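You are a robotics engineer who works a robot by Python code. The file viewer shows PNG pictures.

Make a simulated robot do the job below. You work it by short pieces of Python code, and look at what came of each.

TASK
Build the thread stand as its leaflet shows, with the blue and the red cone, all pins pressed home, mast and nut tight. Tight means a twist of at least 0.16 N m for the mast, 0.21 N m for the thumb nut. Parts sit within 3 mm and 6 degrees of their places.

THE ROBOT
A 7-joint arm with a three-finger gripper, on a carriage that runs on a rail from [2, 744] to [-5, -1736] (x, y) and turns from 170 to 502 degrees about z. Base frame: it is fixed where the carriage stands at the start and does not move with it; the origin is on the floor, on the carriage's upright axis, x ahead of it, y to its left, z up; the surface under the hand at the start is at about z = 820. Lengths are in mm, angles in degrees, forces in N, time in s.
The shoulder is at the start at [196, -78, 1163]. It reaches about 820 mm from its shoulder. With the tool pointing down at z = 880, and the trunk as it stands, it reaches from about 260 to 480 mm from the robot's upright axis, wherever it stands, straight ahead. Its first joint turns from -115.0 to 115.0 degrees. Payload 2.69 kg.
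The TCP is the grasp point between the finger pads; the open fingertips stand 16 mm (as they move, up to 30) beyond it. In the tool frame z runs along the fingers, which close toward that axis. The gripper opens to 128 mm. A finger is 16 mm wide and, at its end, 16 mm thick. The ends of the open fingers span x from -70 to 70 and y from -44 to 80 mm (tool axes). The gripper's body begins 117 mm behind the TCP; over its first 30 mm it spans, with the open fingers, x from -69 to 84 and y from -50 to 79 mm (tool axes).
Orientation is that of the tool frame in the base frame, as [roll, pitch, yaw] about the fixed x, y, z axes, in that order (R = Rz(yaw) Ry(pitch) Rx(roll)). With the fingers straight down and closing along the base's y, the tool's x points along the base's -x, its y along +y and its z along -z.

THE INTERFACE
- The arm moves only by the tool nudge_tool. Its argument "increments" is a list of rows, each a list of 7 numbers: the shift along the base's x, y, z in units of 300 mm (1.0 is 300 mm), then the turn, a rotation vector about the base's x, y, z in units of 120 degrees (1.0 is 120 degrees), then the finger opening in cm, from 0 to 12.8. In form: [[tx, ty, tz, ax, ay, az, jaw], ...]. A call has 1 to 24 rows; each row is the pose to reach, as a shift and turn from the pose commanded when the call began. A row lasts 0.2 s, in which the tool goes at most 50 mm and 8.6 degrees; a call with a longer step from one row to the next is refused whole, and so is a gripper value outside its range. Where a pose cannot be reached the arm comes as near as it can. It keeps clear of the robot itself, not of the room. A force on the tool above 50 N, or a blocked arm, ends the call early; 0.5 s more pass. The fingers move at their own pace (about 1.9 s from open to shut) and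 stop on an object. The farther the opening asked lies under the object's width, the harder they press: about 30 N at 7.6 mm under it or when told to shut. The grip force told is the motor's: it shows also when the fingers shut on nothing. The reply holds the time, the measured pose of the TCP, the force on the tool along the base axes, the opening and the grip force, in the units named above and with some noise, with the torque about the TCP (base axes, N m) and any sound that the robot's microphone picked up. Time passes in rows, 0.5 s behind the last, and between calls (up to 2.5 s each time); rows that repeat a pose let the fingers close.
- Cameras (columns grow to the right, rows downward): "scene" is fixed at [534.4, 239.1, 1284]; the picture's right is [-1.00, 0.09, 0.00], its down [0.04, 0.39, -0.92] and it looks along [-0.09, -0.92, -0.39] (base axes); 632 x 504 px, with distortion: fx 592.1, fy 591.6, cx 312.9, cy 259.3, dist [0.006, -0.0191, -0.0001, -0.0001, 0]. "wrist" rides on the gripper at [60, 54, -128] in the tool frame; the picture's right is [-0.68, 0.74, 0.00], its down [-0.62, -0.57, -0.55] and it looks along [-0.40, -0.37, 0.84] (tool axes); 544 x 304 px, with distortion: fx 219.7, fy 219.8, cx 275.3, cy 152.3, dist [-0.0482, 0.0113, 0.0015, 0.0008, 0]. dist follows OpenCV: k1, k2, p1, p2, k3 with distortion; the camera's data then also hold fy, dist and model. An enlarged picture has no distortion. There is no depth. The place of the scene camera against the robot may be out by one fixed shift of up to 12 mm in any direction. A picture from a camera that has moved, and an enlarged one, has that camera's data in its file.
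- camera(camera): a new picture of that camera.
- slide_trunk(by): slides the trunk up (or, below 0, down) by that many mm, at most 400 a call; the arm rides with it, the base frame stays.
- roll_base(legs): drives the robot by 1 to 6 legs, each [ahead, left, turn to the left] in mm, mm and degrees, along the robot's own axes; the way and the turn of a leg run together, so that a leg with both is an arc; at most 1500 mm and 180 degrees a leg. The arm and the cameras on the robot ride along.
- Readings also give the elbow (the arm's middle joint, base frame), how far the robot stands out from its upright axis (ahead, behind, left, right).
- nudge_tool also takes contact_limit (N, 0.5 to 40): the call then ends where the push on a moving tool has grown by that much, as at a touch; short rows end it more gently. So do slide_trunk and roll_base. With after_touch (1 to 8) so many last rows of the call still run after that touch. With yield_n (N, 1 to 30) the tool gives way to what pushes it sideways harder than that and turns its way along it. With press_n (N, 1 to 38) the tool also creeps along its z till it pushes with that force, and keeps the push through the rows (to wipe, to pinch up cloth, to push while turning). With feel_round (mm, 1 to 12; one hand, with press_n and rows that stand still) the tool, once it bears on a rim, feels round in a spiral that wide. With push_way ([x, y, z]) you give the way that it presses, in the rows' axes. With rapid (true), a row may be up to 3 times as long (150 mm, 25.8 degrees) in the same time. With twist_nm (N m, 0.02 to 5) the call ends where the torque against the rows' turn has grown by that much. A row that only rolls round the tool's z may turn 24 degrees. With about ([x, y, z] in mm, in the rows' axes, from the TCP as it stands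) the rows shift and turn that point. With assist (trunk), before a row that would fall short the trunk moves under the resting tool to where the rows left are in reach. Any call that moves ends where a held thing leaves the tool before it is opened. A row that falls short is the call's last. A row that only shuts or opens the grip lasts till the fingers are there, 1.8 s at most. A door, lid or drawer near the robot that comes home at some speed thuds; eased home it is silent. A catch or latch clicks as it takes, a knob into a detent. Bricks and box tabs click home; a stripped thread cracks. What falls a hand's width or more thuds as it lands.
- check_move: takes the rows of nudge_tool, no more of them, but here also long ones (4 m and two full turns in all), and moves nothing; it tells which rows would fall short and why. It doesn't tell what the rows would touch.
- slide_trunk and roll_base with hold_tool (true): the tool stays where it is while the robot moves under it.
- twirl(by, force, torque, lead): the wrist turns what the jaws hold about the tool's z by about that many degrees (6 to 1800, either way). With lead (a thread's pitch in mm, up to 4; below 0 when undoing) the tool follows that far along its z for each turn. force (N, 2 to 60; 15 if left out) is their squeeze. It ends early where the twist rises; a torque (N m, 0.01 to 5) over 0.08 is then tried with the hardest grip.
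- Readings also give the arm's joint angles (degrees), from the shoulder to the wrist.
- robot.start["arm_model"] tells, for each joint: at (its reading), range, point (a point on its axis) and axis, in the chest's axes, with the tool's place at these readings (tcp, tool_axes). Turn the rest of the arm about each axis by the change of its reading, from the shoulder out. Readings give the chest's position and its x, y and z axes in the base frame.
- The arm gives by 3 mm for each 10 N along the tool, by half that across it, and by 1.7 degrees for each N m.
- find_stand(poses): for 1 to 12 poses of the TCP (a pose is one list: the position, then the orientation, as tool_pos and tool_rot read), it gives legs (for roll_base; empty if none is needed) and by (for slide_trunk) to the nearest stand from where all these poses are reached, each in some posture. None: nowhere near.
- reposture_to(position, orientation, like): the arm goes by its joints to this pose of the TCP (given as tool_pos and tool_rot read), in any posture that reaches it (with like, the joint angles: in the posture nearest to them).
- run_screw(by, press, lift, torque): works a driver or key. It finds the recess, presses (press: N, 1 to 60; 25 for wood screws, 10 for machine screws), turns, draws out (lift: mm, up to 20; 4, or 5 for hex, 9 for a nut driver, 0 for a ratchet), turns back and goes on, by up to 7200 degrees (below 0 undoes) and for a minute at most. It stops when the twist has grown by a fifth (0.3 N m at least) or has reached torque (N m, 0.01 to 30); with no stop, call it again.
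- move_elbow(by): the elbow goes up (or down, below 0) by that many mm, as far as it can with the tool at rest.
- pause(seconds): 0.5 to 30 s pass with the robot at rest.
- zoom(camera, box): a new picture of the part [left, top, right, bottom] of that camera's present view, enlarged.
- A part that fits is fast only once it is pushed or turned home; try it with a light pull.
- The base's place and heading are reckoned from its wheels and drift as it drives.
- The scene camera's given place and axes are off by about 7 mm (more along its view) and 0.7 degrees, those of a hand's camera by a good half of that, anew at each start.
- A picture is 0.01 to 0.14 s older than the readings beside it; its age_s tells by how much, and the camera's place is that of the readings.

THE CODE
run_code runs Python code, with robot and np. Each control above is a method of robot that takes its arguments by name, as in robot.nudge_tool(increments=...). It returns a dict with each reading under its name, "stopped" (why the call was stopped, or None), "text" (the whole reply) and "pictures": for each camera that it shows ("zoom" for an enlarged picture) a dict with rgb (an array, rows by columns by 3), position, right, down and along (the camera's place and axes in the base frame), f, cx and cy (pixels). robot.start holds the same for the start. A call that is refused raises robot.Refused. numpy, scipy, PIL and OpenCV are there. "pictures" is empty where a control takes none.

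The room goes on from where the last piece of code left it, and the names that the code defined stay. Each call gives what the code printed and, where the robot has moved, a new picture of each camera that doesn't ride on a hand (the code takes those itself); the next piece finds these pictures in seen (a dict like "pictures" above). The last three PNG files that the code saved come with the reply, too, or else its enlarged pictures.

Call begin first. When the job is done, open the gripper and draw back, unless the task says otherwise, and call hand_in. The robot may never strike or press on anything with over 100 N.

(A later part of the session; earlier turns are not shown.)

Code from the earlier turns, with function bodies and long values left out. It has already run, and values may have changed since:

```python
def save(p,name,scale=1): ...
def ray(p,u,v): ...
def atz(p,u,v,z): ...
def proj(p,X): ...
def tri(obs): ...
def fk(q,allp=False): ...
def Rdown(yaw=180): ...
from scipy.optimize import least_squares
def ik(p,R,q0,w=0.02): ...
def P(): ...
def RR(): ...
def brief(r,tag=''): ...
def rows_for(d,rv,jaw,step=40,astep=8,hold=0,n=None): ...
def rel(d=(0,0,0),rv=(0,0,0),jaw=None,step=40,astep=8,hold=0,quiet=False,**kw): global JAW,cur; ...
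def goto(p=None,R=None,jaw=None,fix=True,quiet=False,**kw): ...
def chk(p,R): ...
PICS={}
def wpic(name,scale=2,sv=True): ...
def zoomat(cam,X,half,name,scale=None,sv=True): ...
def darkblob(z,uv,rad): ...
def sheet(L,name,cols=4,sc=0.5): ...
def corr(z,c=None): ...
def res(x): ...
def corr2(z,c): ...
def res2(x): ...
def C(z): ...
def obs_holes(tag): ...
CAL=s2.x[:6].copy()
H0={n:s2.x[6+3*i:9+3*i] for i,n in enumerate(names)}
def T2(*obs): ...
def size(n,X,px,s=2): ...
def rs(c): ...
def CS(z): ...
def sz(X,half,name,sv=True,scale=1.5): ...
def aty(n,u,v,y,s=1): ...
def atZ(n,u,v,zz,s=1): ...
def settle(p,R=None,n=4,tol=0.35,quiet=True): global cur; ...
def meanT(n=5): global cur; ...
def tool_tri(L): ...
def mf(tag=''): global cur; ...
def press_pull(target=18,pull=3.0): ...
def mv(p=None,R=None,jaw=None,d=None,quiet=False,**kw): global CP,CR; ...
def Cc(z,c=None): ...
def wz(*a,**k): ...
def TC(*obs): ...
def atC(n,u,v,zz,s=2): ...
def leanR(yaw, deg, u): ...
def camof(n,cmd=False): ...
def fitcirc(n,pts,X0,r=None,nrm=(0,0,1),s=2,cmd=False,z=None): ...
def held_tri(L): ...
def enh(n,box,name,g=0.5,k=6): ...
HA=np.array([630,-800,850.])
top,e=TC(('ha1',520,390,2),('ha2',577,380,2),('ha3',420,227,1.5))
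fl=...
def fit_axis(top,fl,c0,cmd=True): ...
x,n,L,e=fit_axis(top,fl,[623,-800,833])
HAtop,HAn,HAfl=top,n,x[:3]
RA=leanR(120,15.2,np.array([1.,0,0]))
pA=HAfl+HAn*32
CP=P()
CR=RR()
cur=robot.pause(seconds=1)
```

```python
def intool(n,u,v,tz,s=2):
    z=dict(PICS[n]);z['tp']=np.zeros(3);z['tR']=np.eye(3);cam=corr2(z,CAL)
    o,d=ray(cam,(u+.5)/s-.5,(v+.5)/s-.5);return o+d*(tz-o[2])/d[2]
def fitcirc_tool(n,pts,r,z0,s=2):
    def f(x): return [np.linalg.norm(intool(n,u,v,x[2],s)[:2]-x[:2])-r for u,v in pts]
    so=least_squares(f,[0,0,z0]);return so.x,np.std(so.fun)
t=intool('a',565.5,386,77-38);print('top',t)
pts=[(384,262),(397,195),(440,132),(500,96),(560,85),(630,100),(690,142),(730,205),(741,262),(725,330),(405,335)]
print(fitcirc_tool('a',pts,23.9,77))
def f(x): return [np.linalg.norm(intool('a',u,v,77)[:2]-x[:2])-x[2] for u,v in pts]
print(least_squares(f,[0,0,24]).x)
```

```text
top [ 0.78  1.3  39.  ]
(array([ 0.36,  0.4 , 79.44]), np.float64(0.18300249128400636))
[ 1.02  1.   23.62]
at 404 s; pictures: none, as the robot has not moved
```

```python
mv(d=CR@[0.7,0.9,45.5],step=6,contact_limit=4)
mv(jaw=43,hold=2)
mv(jaw=34,hold=3)
wz(HAfl+HAn*15,40,'a')
mv(d=[0,0,25],step=5)
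mv([632,-780,930],120,astep=4,hold=2)
cur=robot.pause(seconds=1);brief(cur)
sz(CP-[0,0,15],28,'b');wz(CP-[0,0,15],40,'c')
```

```text
t 406.2 cmd [ 634.57 -796.79  867.19] read-cmd [-0.47 -1.61  1.31] rot [-166.9, -7.3, 119.4] F [0.9, -0.7, 0.1] w 58.4 g 0.0 q [-9.4, 28.2, 78.2, 26.8, -39.6, 108.2, 6.9] []
t 407.6 cmd [ 634.57 -796.79  867.19] read-cmd [-0.37 -1.71  1.31] rot [-166.9, -7.3, 119.4] F [0.2, -0.3, -0.1] w 43.2 g 0.1 q [-9.5, 28.2, 78.2, 26.9, -39.6, 108.2, 6.9] ['mean force: [-0.11, 0.14, 0.04]']
t 408.9 cmd [ 634.57 -796.79  867.19] read-cmd [ 0.23 -0.51  0.31] rot [-166.9, -7.3, 119.4] F [0.1, 0.3, 0.9] w 36.9 g 8.6 q [-9.5, 28.3, 78.3, 26.9, -39.6, 108.1, 7.0] ['mean force: [0.03, -0.06, 0.2]']
t 410.2 cmd [ 634.57 -796.79  892.19] read-cmd [ 0.43 -1.11  0.11] rot [-166.9, -7.3, 119.4] F [0.4, -0.9, -1.1] w 36.9 g 8.4 q [-8.4, 26.8, 74.9, 28.3, -40.8, 110.8, 5.8] []
t 411.7 cmd [ 632. -780.  930.] read-cmd [-0.9 -2.1  1. ] rot [180.0, 0.1, 120.3] F [0.0, 0.2, 1.1] w 36.9 g 8.4 q [-40.6, 67.3, 64.3, 40.0, -26.6, 90.0, 6.3] ['mean force: [-0.28, 0.1, -0.02]']
 t 412.7 pos [631.2, -782.2, 930.9] rot [180.0, 0.1, 120.3] F [-0.4, -0.4, -0.9] T [-0.04, 0.02, 0.0] w 36.9 g 8.0 q [-40.5, 67.2, 64.3, 40.0, -26.7, 90.1, 6.3] 
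   > mean force: [-0.14, -0.29, -0.59]
at 413 s; pictures: scene, a.png, b.png, c.png
```

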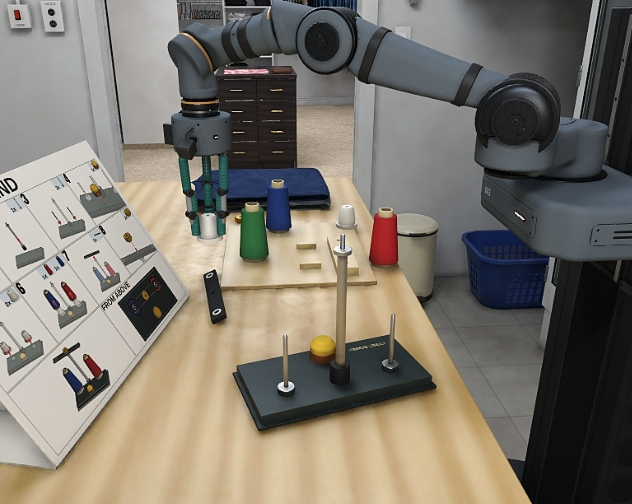

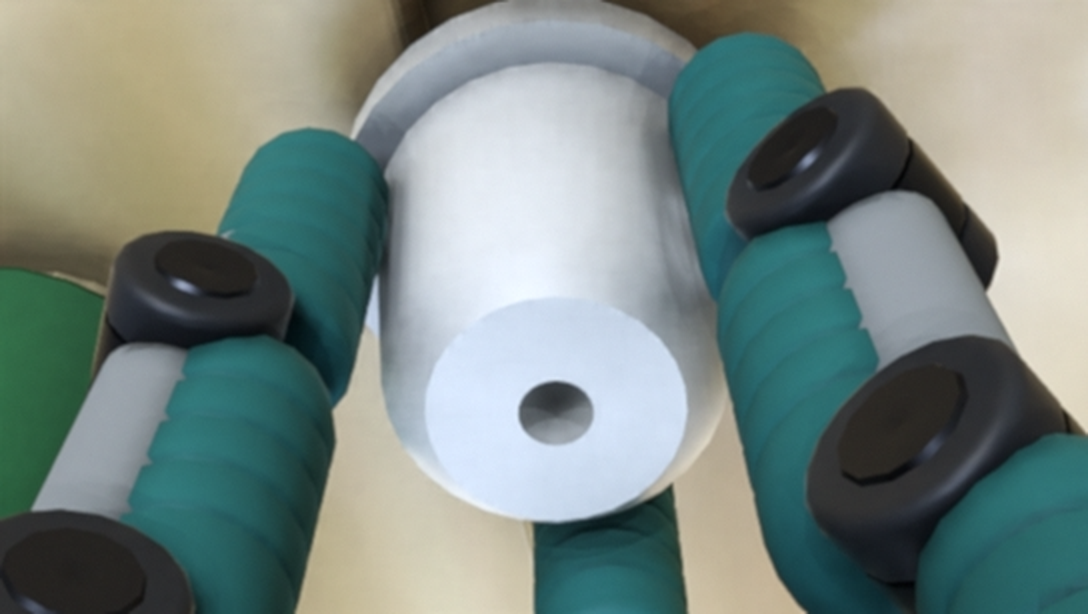

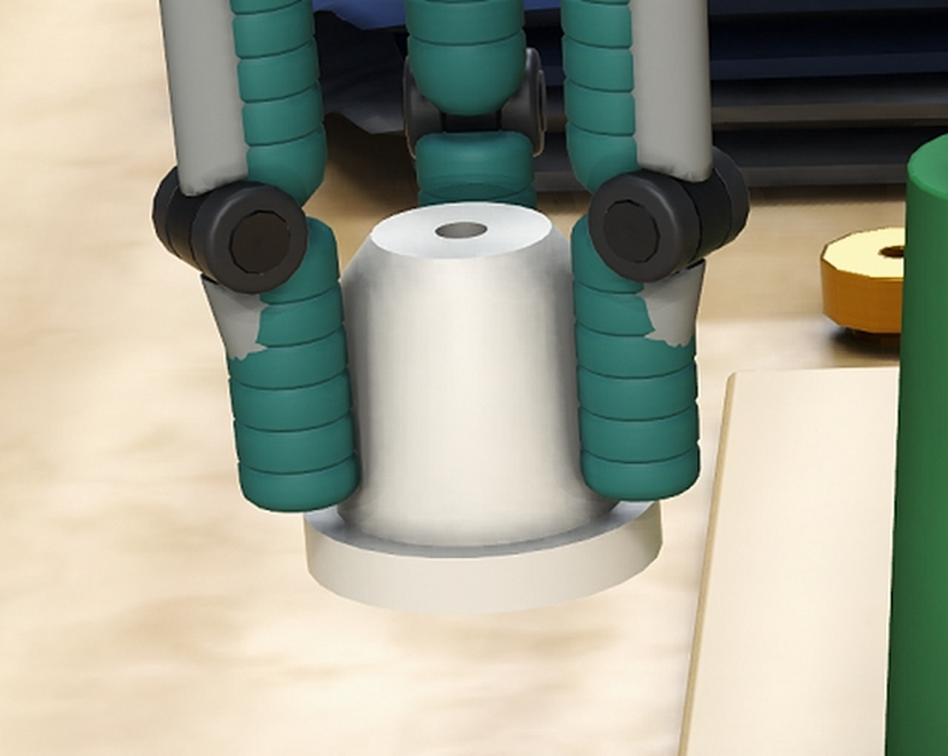

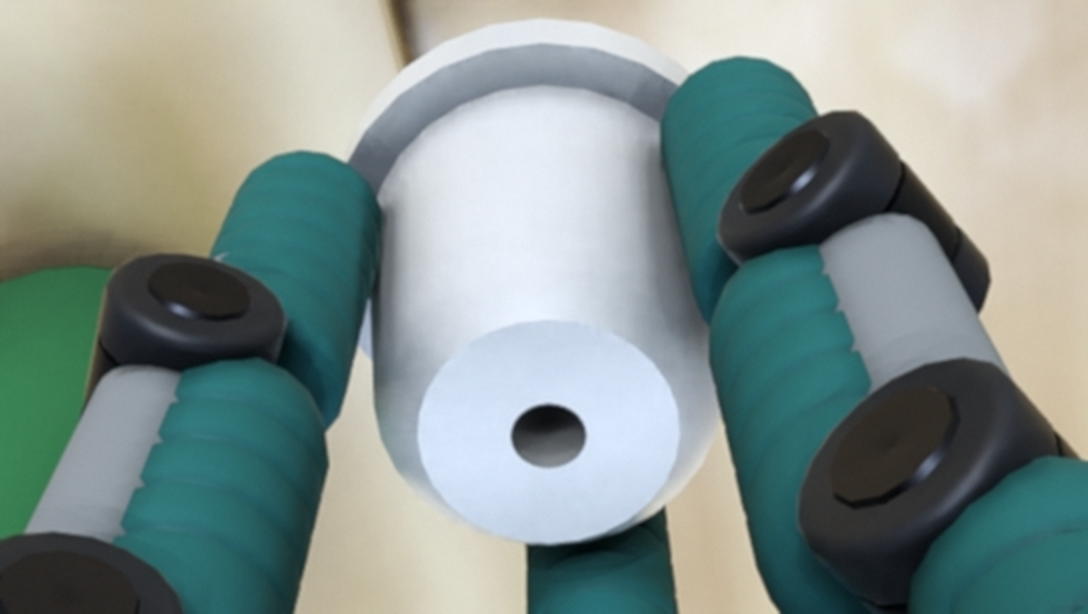

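```python
mv([600,-700,1000],120)
mv([540,-480,1000],110)
mv([H0['hX'][0]+6,H0['hX'][1],1000],106,step=25)
mv([H0['hX'][0],H0['hX'][1],990],106,step=10,hold=2)
cur=robot.pause(seconds=1);brief(cur)
PX=np.array([H0['hX'][0],H0['hX'][1],923.])
wz(PX-[0,0,20],45,'a');sz(PX+[0,0,25],42,'b')
print(intool('c',548.5,436,-5.5),fitcirc_tool('c',[(349,172),(375,118),(420,78),(480,52),(545,43),(610,53),(675,85),(360,335)],23.9,32))
```

```text
t 413.8 cmd [ 600. -700. 1000.] read-cmd [-2.3 -3.1 -0.5] rot [180.0, 0.2, 120.2] F [-0.2, 0.5, 0.6] w 36.9 g 8.0 q [-55.3, 76.7, 51.8, 49.5, -28.2, 93.7, 10.1] []
t 416.1 cmd [ 540. -480. 1000.] read-cmd [-1.3 -1.3  3.8] rot [-179.7, -0.1, 110.0] F [-0.1, 0.3, -0.5] w 36.9 g 8.5 q [-86.2, 84.2, 48.3, 55.7, -26.9, 91.0, 45.0] []
t 417.7 cmd [ 519.28 -362.48 1000.  ] read-cmd [-2.28 -1.82  1.8 ] rot [179.9, 0.3, 106.1] F [0.5, -0.2, 0.1] w 36.9 g 7.8 q [-90.8, 74.4, 50.6, 50.8, -28.5, 94.1, 62.0] []
t 418.6 cmd [ 513.28 -362.48  990.  ] read-cmd [-0.68 -1.92  1.  ] rot [179.9, 0.3, 106.1] F [0.8, 0.3, 0.3] w 36.9 g 7.8 q [-92.9, 76.6, 51.3, 51.9, -27.4, 91.7, 62.9] ['mean force: [0.44, 0.04, -0.39]']
 t 419.6 pos [512.6, -364.2, 991.2] rot [179.9, 0.3, 106.1] F [0.1, -0.6, 0.6] T [0.01, -0.01, -0.01] w 36.9 g 8.0 q [-92.9, 76.6, 51.3, 51.9, -27.4, 91.7, 62.9] 
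   > mean force: [0.0, 0.01, -0.29]
[ 0.3   0.93 -5.5 ] (array([-1.06, -0.87, 38.62]), np.float64(0.17732948945768293))
at 420 s; pictures: scene, a.png, b.png
```

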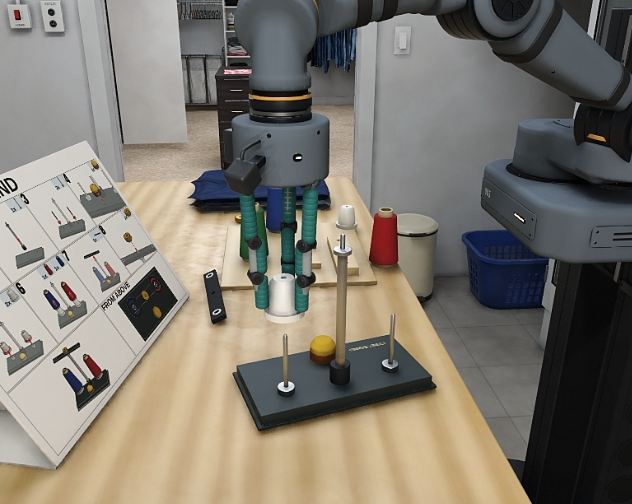

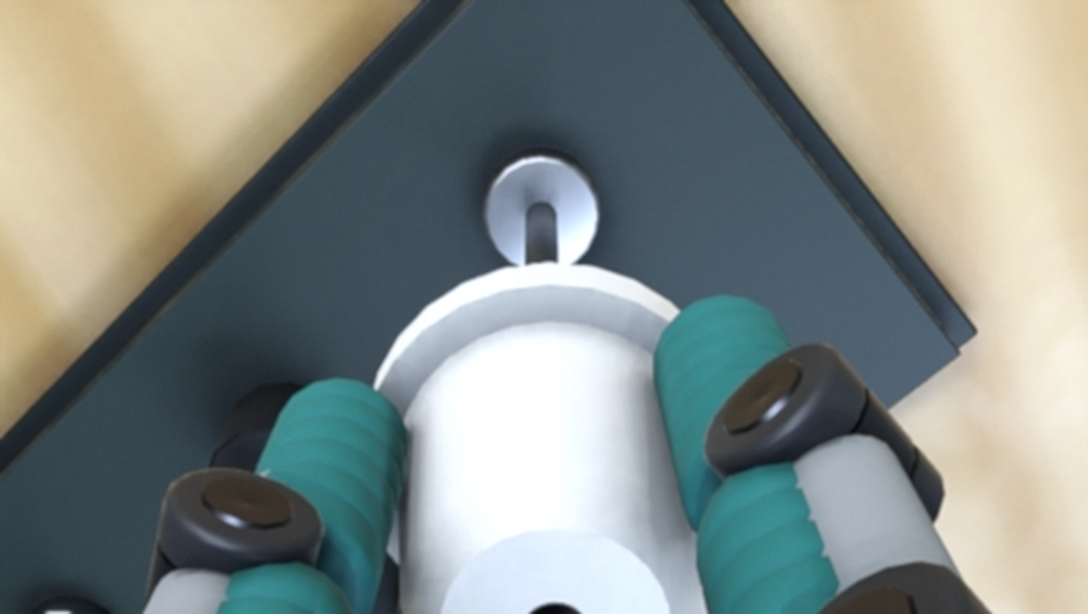

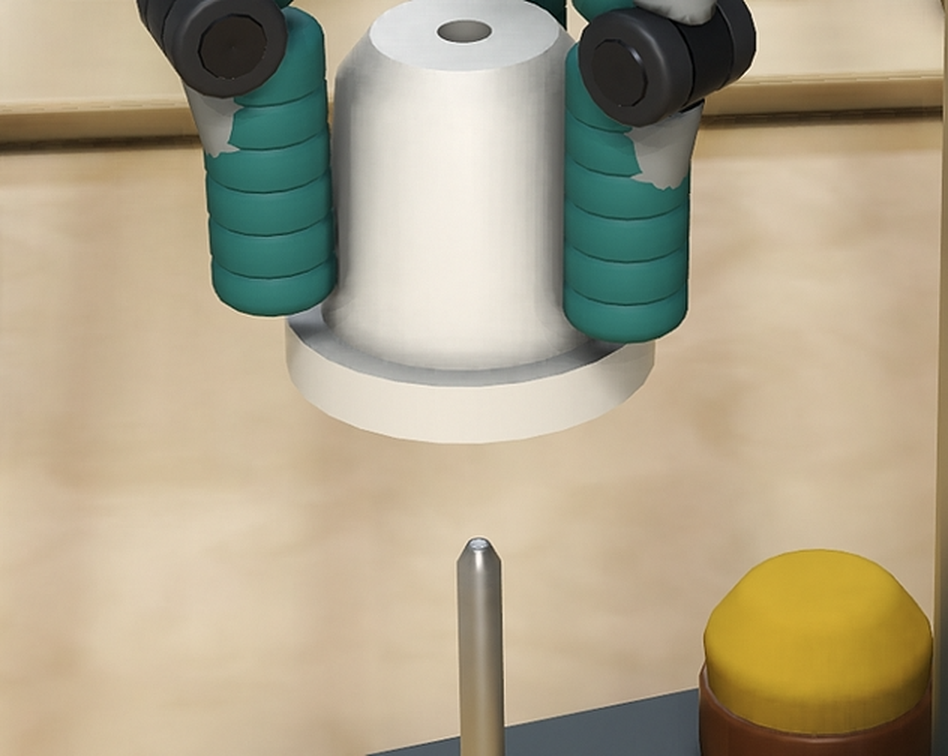

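```python
a=atZ('a',541.5,213,847.7,2);b=atC('a',541.5,213,847.7);print(a-P(),b-CP)
d=((a-P())+(b-CP))/2
print('scene',aty('b',471,375,-362.5,1.5),aty('b',479,543,-362.5,1.5))
dx=-0.7;dy=float(np.clip(d[1],-1.5,1.5))
mv(d=[dx,dy,-20],step=5)
mv(d=[0,0,-24],step=2,contact_limit=3)
mf()
sz(PX+[0,0,5],42,'b')
```

```text
[   0.      1.77 -143.5 ] [  -0.29    2.72 -142.3 ]
scene [ 513.69 -362.5   947.95] [ 513.2 -362.5  922.6]
t 421.0 cmd [ 512.58 -360.98  970.  ] read-cmd [-0.08 -0.92  0.1 ] rot [179.9, 0.3, 106.1] F [0.2, 0.4, 0.2] w 36.9 g 8.3 q [-94.7, 78.3, 53.6, 52.5, -25.9, 88.0, 64.5] []
t 423.8 cmd [ 512.58 -360.98  946.  ] read-cmd [-0.28  0.08  1.1 ] rot [179.9, 0.3, 106.1] F [-0.6, -0.2, 0.0] w 36.9 g 8.2 q [-96.2, 79.8, 56.1, 52.9, -24.5, 84.2, 65.9] []
 pos [512.3, -360.9, 947.0] meanF [-0.11, -0.56, 0.03] T [-0.03, -0.02, -0.01] w 36.9 []
at 425 s; pictures: scene, b.png
```

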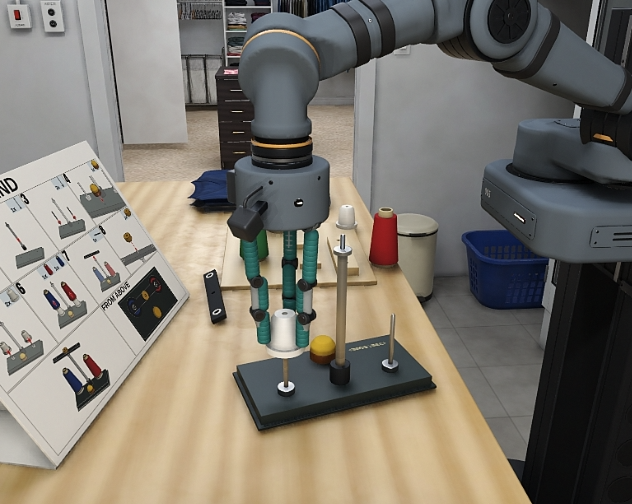

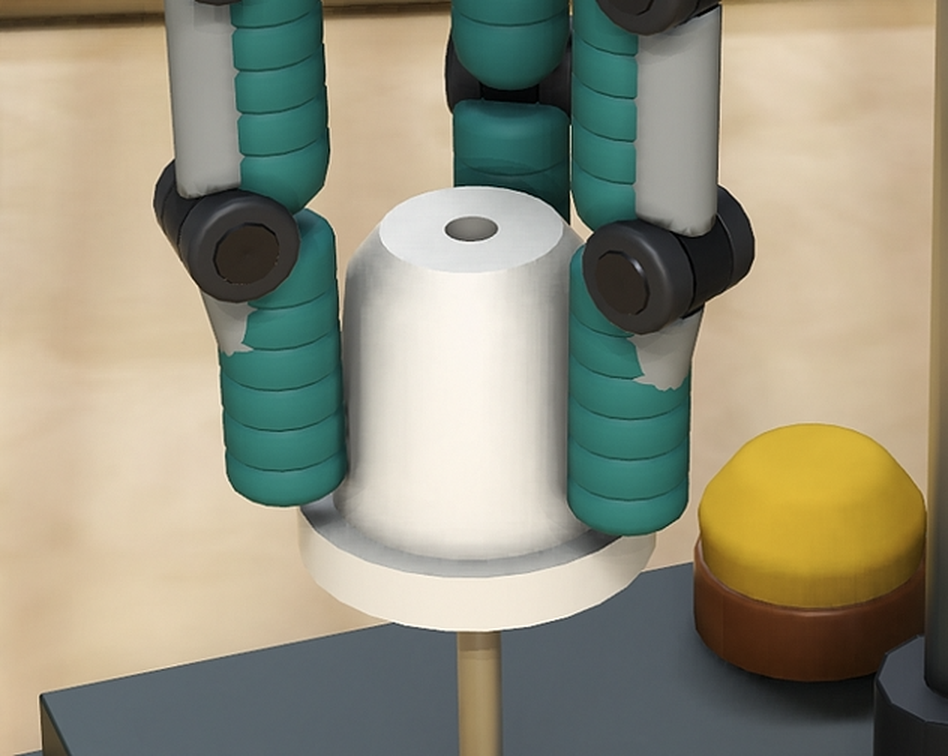

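```python
mv(d=[0,0,-40],step=2,contact_limit=4)
mf()
if not cur['stopped'] and P()[2]<912:
    mv(d=[0,0,-24],step=1.5,contact_limit=4)
    mf()
sz(PX+[0,0,-45],42,'b')
```

```text
t 429.1 cmd [ 512.58 -360.98  906.  ] read-cmd [ 0.52 -0.32  3.4 ] rot [179.9, 0.4, 106.0] F [-0.5, -3.4, 0.8] w 36.9 g 7.6 q [-97.8, 81.5, 60.5, 53.3, -22.5, 78.3, 68.2] []
 pos [513.1, -361.2, 909.4] meanF [0.16, -2.54, 0.3] T [-0.11, 0.01, 0.01] w 36.9 []
 t 433.3 pos [511.8, -362.6, 890.7] rot [179.8, 0.3, 106.1] F [0.1, 0.1, 1.1] T [-0.01, 0.0, 0.0] w 36.9 g 7.9 q [-98.0, 81.8, 61.0, 53.7, -21.9, 77.0, 68.4] STOP:stopped in row 14: the force on the tool changed by as much as was asked; the commanded pose now lies on the row's line, as far along as the tool got
   > joints allow a turn about the tool's z of: [110.0, -250.0]
   > stopped in row 14: the force on the tool changed by as much as was asked; the commanded pose now lies on the row's line, as far along as the tool got
 pos [511.9, -362.6, 890.8] meanF [-0.11, -0.07, 0.23] T [-0.01, 0.0, 0.03] w 36.9 []
at 434 s; pictures: scene, b.png
```

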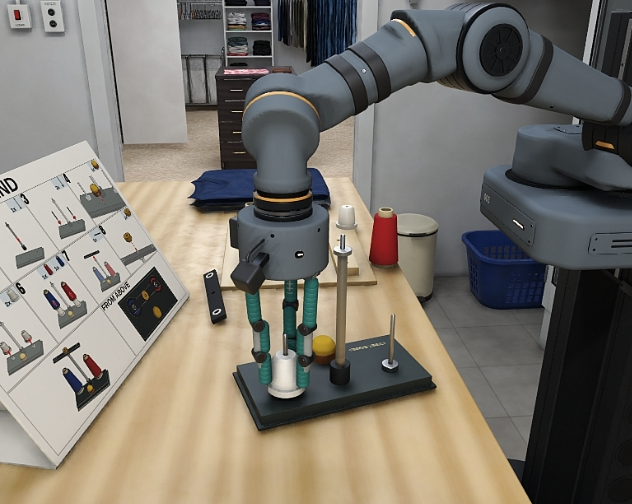

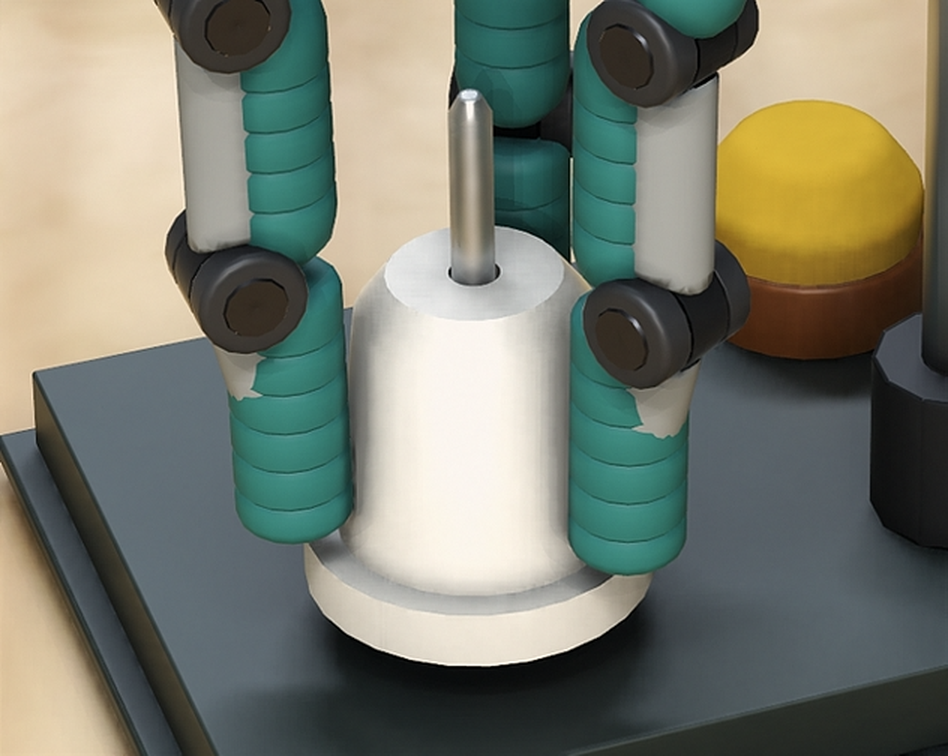

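```python
print(aty('b',474,273,-362.5,1.5))
mv(d=[0,0,-2.5],step=1,quiet=True);mf('press')
mv(d=[0,0,2.5],quiet=True);mf('rest')
mv(jaw=52,hold=2,quiet=True)
mv(d=[0,0,75],step=12)
mv(d=[15,0,40],step=20)
sz(PX+[0,0,-45],42,'b')
```

```text
[ 513.3  -362.5   894.71]
press pos [511.9, -362.6, 890.7] meanF [-0.51, -0.07, 4.2] T [-0.01, 0.04, 0.0] w 36.9 []
rest pos [511.9, -362.6, 890.8] meanF [0.11, 0.07, 0.15] T [-0.03, 0.02, 0.03] w 36.9 []
t 440.4 cmd [ 511.8 -362.6  965.7] read-cmd [0.6 1.3 1.2] rot [179.8, 0.3, 106.1] F [-0.2, 0.2, 0.0] w 52.1 g 0.1 q [-92.9, 76.3, 51.7, 54.8, -25.7, 87.4, 65.0] []
t 441.4 cmd [ 526.8 -362.6 1005.7] read-cmd [ 1.8 -0.3  1.9] rot [179.9, 0.3, 106.1] F [-0.3, 0.6, 0.7] w 52.1 g 0.1 q [-84.4, 67.5, 48.3, 51.7, -29.2, 95.8, 61.8] []
at 441 s; pictures: scene, b.png
```

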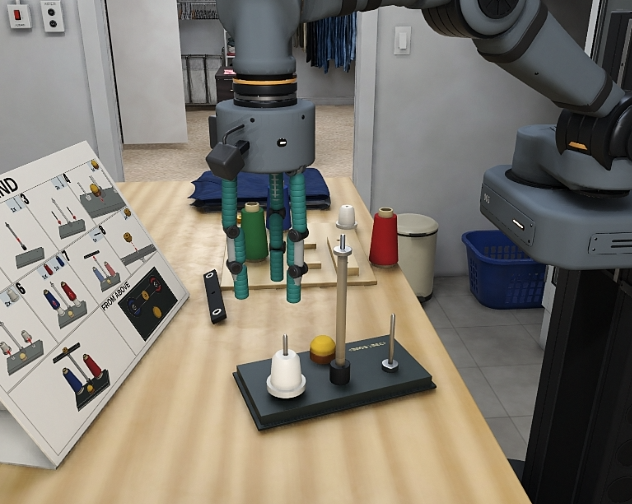

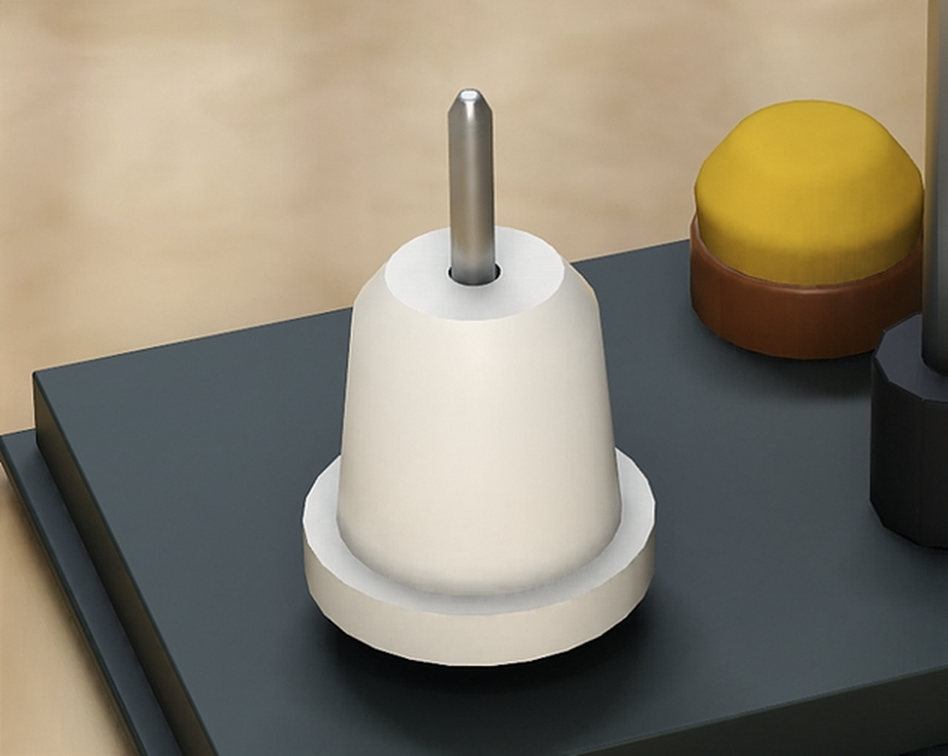

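```python
print('flange bottom',aty('b',480,665,-362.5+24,1.5),'flange top',aty('b',480,614,-362.5+24,1.5))
mv([530,-500,1020],130)
mv([500,-650,1050],180)
mv([400,-900,1020],180,jaw=90)
HB=np.array([342.5,-992.7,850.])
print(chk([343,-993,975],180))
mv([343,-993,975],180);cur=robot.pause(seconds=1)
wz(HB,40,'hb1')
mv([343,-993,975],90);cur=robot.pause(seconds=1)
wz(HB,40,'hb2')
sz(HB,28,'hb3')
```

```text
flange bottom [ 514.72 -338.5   848.36] flange top [ 514.55 -338.5   856.58]
t 442.8 cmd [ 530. -500. 1020.] read-cmd [-0.9  1.5  0.7] rot [-180.0, 0.2, 130.4] F [-0.3, 0.2, -0.1] w 52.1 g 0.1 q [-80.5, 80.2, 39.6, 64.4, -26.8, 90.5, 23.0] []
t 444.9 cmd [ 500. -650. 1050.] read-cmd [1.8 1.4 1.9] rot [-179.9, 0.3, -179.8] F [0.3, 0.0, -0.3] w 52.1 g 0.1 q [-69.5, 89.5, 30.7, 73.6, -26.4, 89.8, -46.7] []
t 447.3 cmd [ 400. -900. 1020.] read-cmd [0.1 2.  2.9] rot [-180.0, 0.3, -179.8] F [0.6, -0.2, 1.0] w 89.8 g 0.0 q [-49.7, 106.2, 37.2, 69.5, -25.2, 87.0, -82.3] []
every row is in reach
t 448.5 cmd [ 343. -993.  975.] read-cmd [3.2 4.5 0.9] rot [-180.0, 0.3, -179.8] F [-0.5, -0.7, -0.1] w 89.8 g 0.1 q [-37.1, 106.5, 45.2, 65.7, -23.1, 81.7, -93.2] []
t 452.4 cmd [ 343. -993.  975.] read-cmd [ 0.5 -1.   0.1] rot [-179.9, 0.0, 90.1] F [0.1, 0.5, -0.1] w 89.8 g 0.1 q [-41.2, 110.3, 49.3, 58.3, -25.1, 86.1, -4.3] []
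at 453 s; pictures: scene, hb1.png, hb2.png, hb3.png
```

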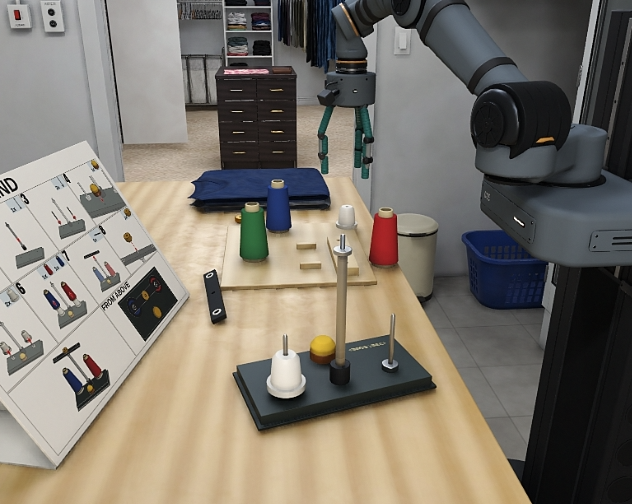

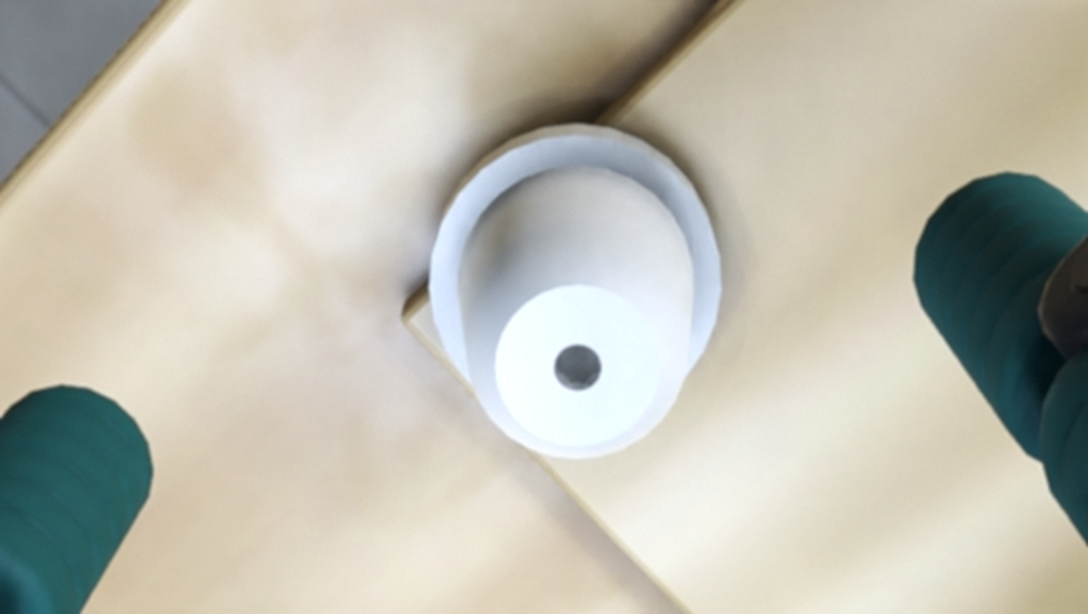

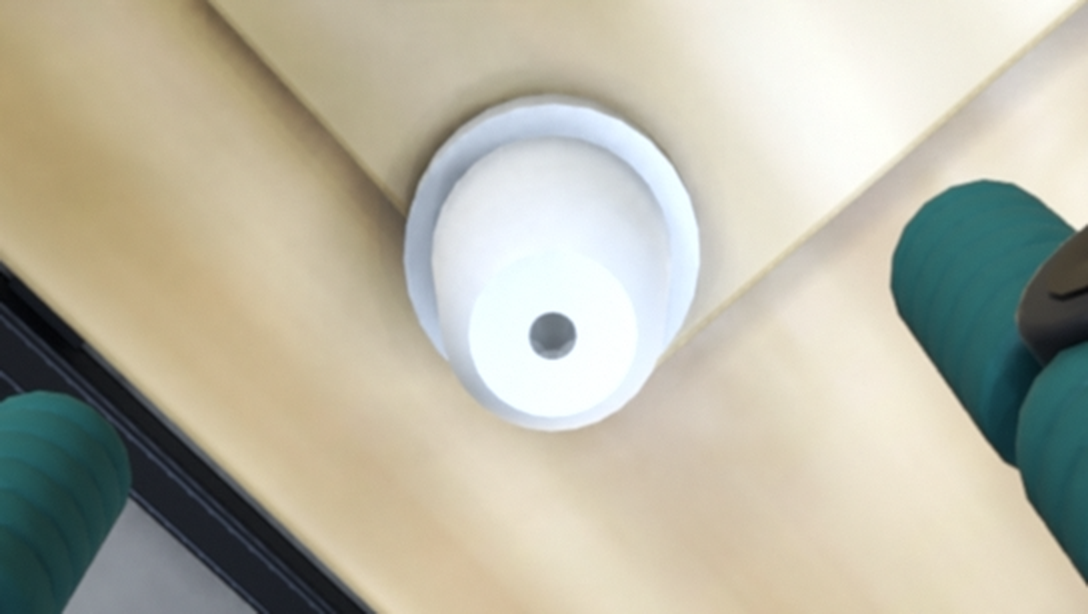

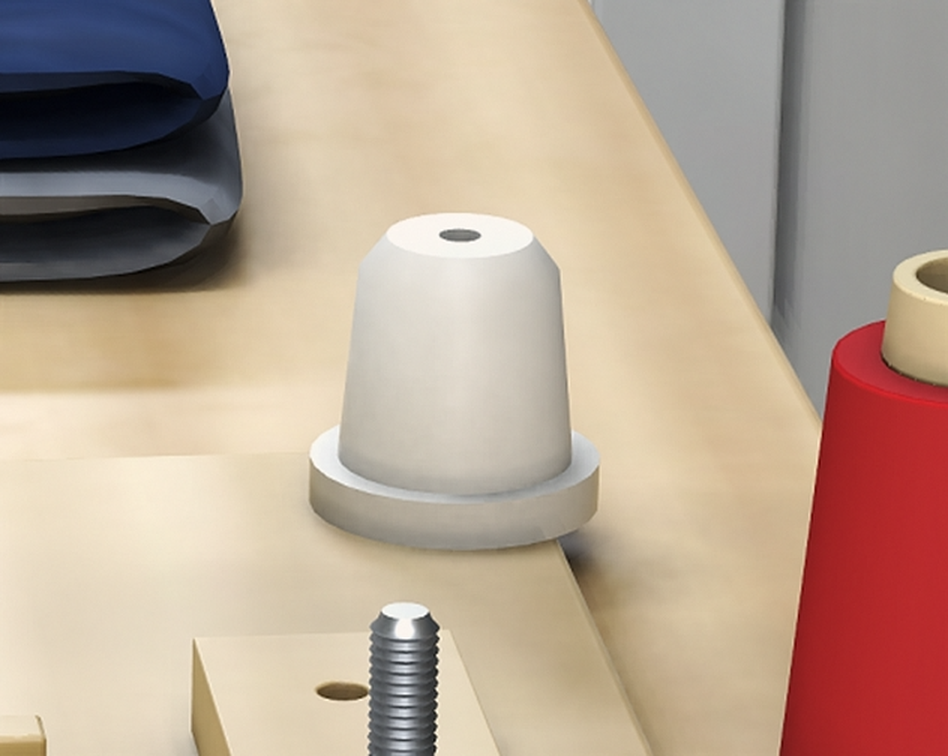

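```python
top,e=T2(('hb1',578,367,2),('hb2',552.5,335,2),('hb3',460,235,1.5));print(top,e,TC(('hb1',578,367,2),('hb2',552.5,335,2),('hb3',460,235,1.5)))
print(aty('hb3',455,503,top[1]+24,1.5))
t=intool('hb2',552.5,335,CP[2]-top[2]);print(t)
q=CP+CR@t
mv([q[0],q[1],920],jaw=58,step=20)
mv([q[0],q[1],top[2]-39+33],step=8,contact_limit=4)
cur=robot.pause(seconds=1);brief(cur)
wz(CP-[0,0,15],40,'a');sz(HB,28,'b')
```

```text
[ 345.9  -989.62  876.03] [0.54 1.   0.7 ] (array([ 345.15, -991.65,  875.07]), array([1.79, 2.1 , 0.55]))
[ 348.88 -965.62  838.18]
[ 3.42  3.57 98.97]
t 454.4 cmd [ 346.57 -989.58  920.  ] read-cmd [ 2.13 -0.62  1.2 ] rot [-179.8, -0.1, 90.2] F [0.2, 0.3, 1.6] w 58.0 g 0.1 q [-44.9, 112.8, 55.1, 59.8, -21.8, 77.0, 0.0] []
t 456.9 cmd [ 346.57 -989.58  870.03] read-cmd [ 0.33 -0.12  1.27] rot [-179.9, 0.0, 90.2] F [0.2, 0.7, -0.8] w 58.0 g 0.1 q [-48.0, 115.6, 61.6, 58.8, -19.5, 70.2, 2.5] []
 t 457.9 pos [346.7, -989.7, 871.4] rot [-179.9, -0.1, 90.2] F [-0.5, 0.1, 0.5] T [0.03, 0.02, 0.03] w 58.0 g 0.1 q [-48.0, 115.6, 61.5, 58.8, -19.5, 70.2, 2.5] 
   > mean force: [-0.06, -0.09, 0.3]
at 458 s; pictures: scene, a.png, b.png
```

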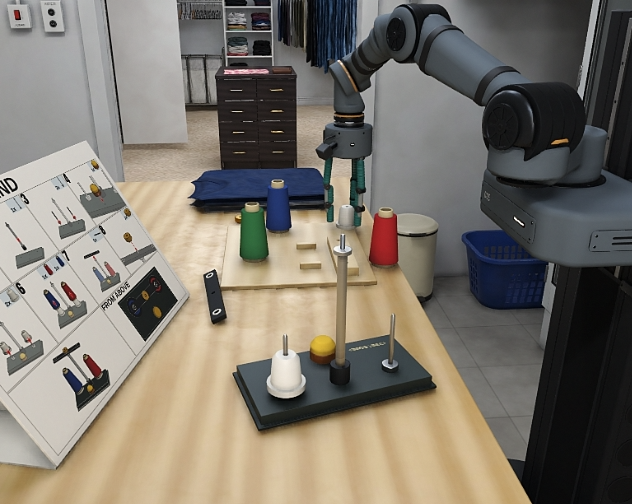

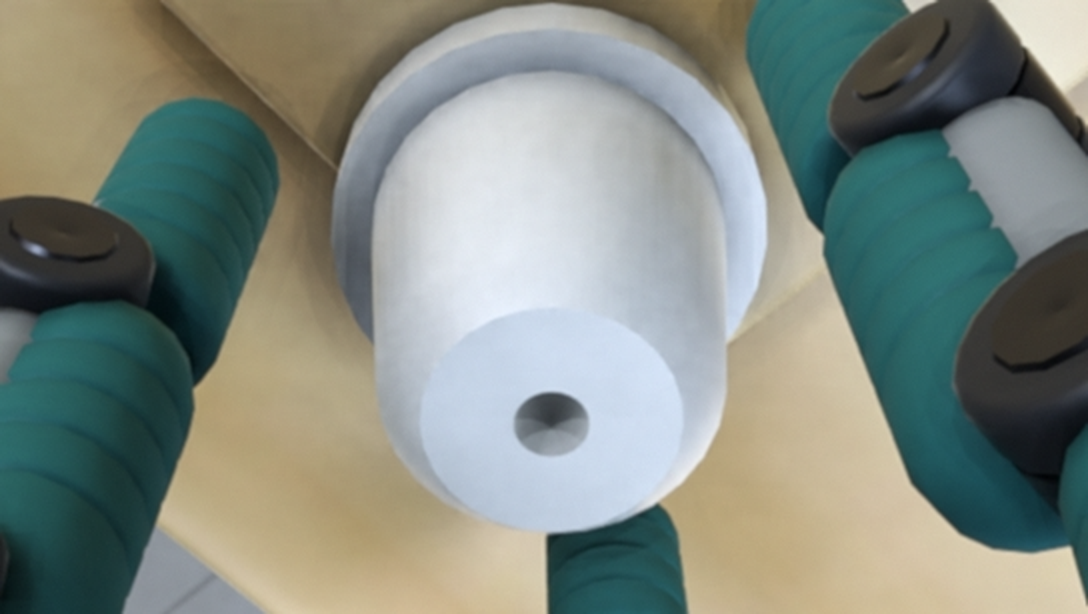

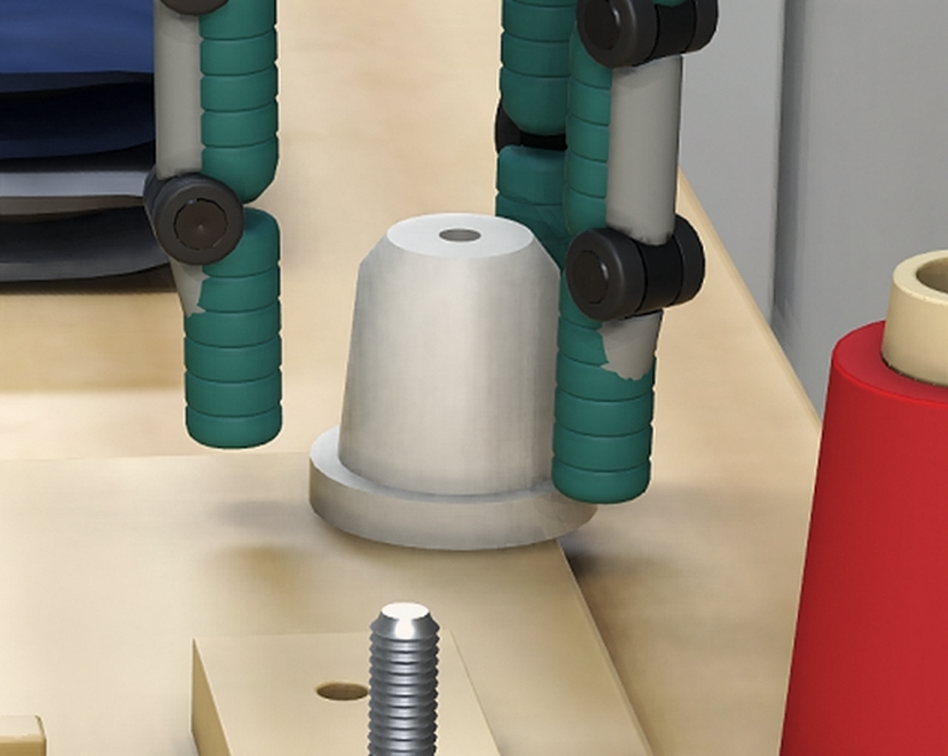

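```python
t=intool('a',551.5,424,-5);print(t,fitcirc_tool('a',[(332,235),(345,160),(390,92),(460,45),(550,28),(640,48),(710,100),(755,170),(767,235),(745,315),(368,335)],23.9,34))
mv(d=CR@[t[0]*.5,t[1]*.5,1.0],jaw=43,hold=2)
mv(jaw=33,hold=3)
mv(d=[0,0,30],step=6)
mv([400,-930,1030],130,step=30)
mv([500,-780,1100],200)
cur=robot.reposture_to(position=[500,-780,1100],orientation=[-180,0,-160],like=[45,-45,20,95,-22,78,-45]);brief(cur)
CP=P();CR=RR()
wz(CP-[0,0,15],40,'c')
```

```text
[-0.97  0.19 -5.  ] (array([-0.91,  0.04, 33.48]), np.float64(0.18512702052271782))
t 458.5 cmd [ 346.66 -990.06  869.03] read-cmd [-0.16  0.46  1.37] rot [-179.9, -0.1, 90.2] F [-0.2, -0.1, -0.1] w 43.2 g 0.1 q [-48.0, 115.7, 61.7, 58.8, -19.4, 70.1, 2.6] ['mean force: [0.04, 0.12, 0.01]']
t 459.9 cmd [ 346.66 -990.06  869.03] read-cmd [-0.16  0.46  1.37] rot [-179.9, -0.1, 90.2] F [-0.7, 0.0, 1.1] w 37.3 g 13.8 q [-48.0, 115.7, 61.7, 58.8, -19.4, 70.1, 2.6] ['mean force: [-0.09, -0.2, -0.01]']
t 461.4 cmd [ 346.66 -990.06  899.03] read-cmd [ 1.24 -0.44  1.17] rot [-179.9, -0.1, 90.2] F [-0.2, 0.4, -0.7] w 37.3 g 13.7 q [-46.3, 114.2, 57.8, 59.5, -20.7, 74.0, 0.9] []
t 463.1 cmd [ 400. -930. 1030.] read-cmd [3.1 0.5 0.8] rot [179.9, 0.1, 130.2] F [-0.6, -0.9, 1.1] w 37.3 g 13.9 q [-43.6, 102.6, 40.5, 62.3, -27.4, 92.2, -37.0] []
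t 465.4 cmd [ 500. -780. 1100.] read-cmd [0.  1.7 0.7] rot [179.8, 0.0, -159.6] F [-0.2, 0.7, 0.1] w 37.3 g 13.5 q [-43.9, 79.2, 28.6, 65.6, -32.5, 103.9, -88.4] []
 t 469.4 pos [501.3, -781.4, 1100.6] rot [180.0, 0.1, -160.2] F [0.5, -0.4, 0.3] T [0.05, -0.02, 0.0] w 37.3 g 13.9 q [37.8, -32.5, 10.1, 94.7, -26.3, 89.5, -51.6]
at 469 s; pictures: scene, c.png
```

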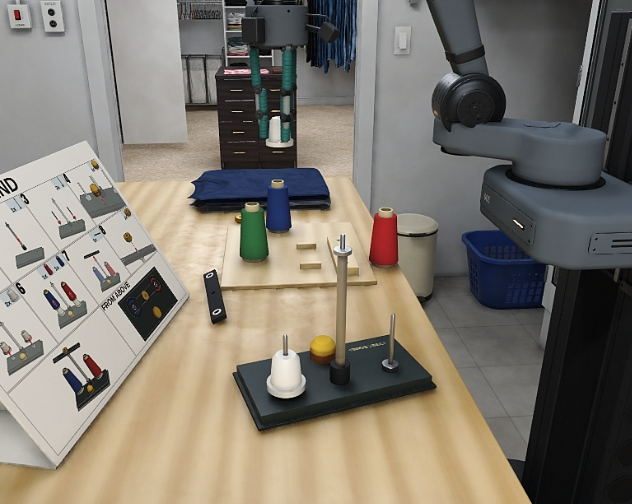

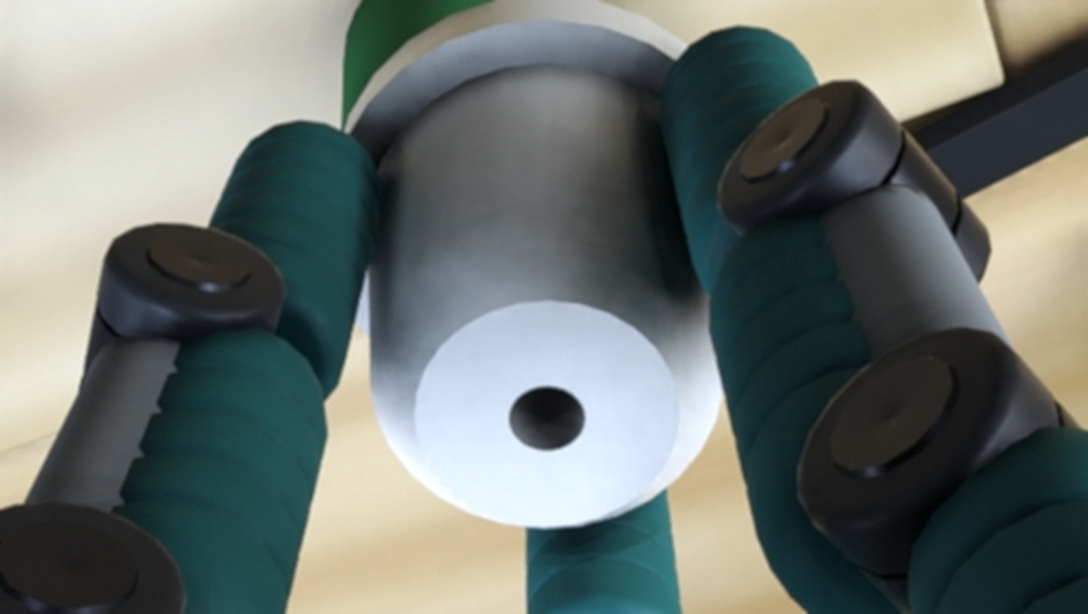

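```python
CR=Rdown(200)
mv([400,-600,1020],250)
mv([366,-480,1000],280)
mv([H0['hN'][0]-6,H0['hN'][1],1000],280,step=25)
mv([H0['hN'][0],H0['hN'][1],990],280,step=10,hold=2)
cur=robot.pause(seconds=1);brief(cur)
PN=np.array([H0['hN'][0],H0['hN'][1],923.])
wz(PN-[0,0,20],45,'a');sz(PN+[0,0,25],42,'b')
```

```text
t 471.4 cmd [ 400. -600. 1020.] read-cmd [-3.5  1.6 -1.4] rot [-179.8, 0.0, -109.9] F [0.0, 0.0, -0.3] w 37.3 g 14.0 q [24.7, -56.7, -1.5, 130.1, -16.2, 60.0, -54.3] []
t 472.5 cmd [ 366. -480. 1000.] read-cmd [-1.   2.  -1.8] rot [-179.8, -0.5, -79.8] F [-0.6, 1.0, 0.3] w 37.3 g 13.3 q [10.7, -64.6, 5.6, 127.2, -15.2, 55.3, -60.8] []
t 473.8 cmd [ 367.92 -401.7  1000.  ] read-cmd [-1.22  1.    0.  ] rot [-179.9, -0.1, -80.0] F [-0.7, 0.2, 0.5] w 37.3 g 14.0 q [2.0, -62.1, 12.9, 116.6, -15.8, 58.9, -55.9] []
t 474.6 cmd [ 373.92 -401.7   990.  ] read-cmd [-1.72  0.8  -0.5 ] rot [-179.9, 0.0, -80.0] F [1.1, 0.4, -0.3] w 37.3 g 14.1 q [2.7, -61.6, 14.6, 116.9, -15.0, 56.5, -56.3] ['mean force: [-0.15, 0.17, -0.38]']
 t 475.6 pos [372.2, -400.9, 989.4] rot [180.0, 0.0, -79.9] F [-0.7, 0.4, 0.1] T [0.02, 0.02, 0.01] w 37.3 g 13.5 q [2.7, -61.7, 14.6, 116.9, -15.0, 56.5, -56.3] 
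   > mean force: [0.08, -0.02, -0.33]
at 476 s; pictures: scene, a.png, b.png
```

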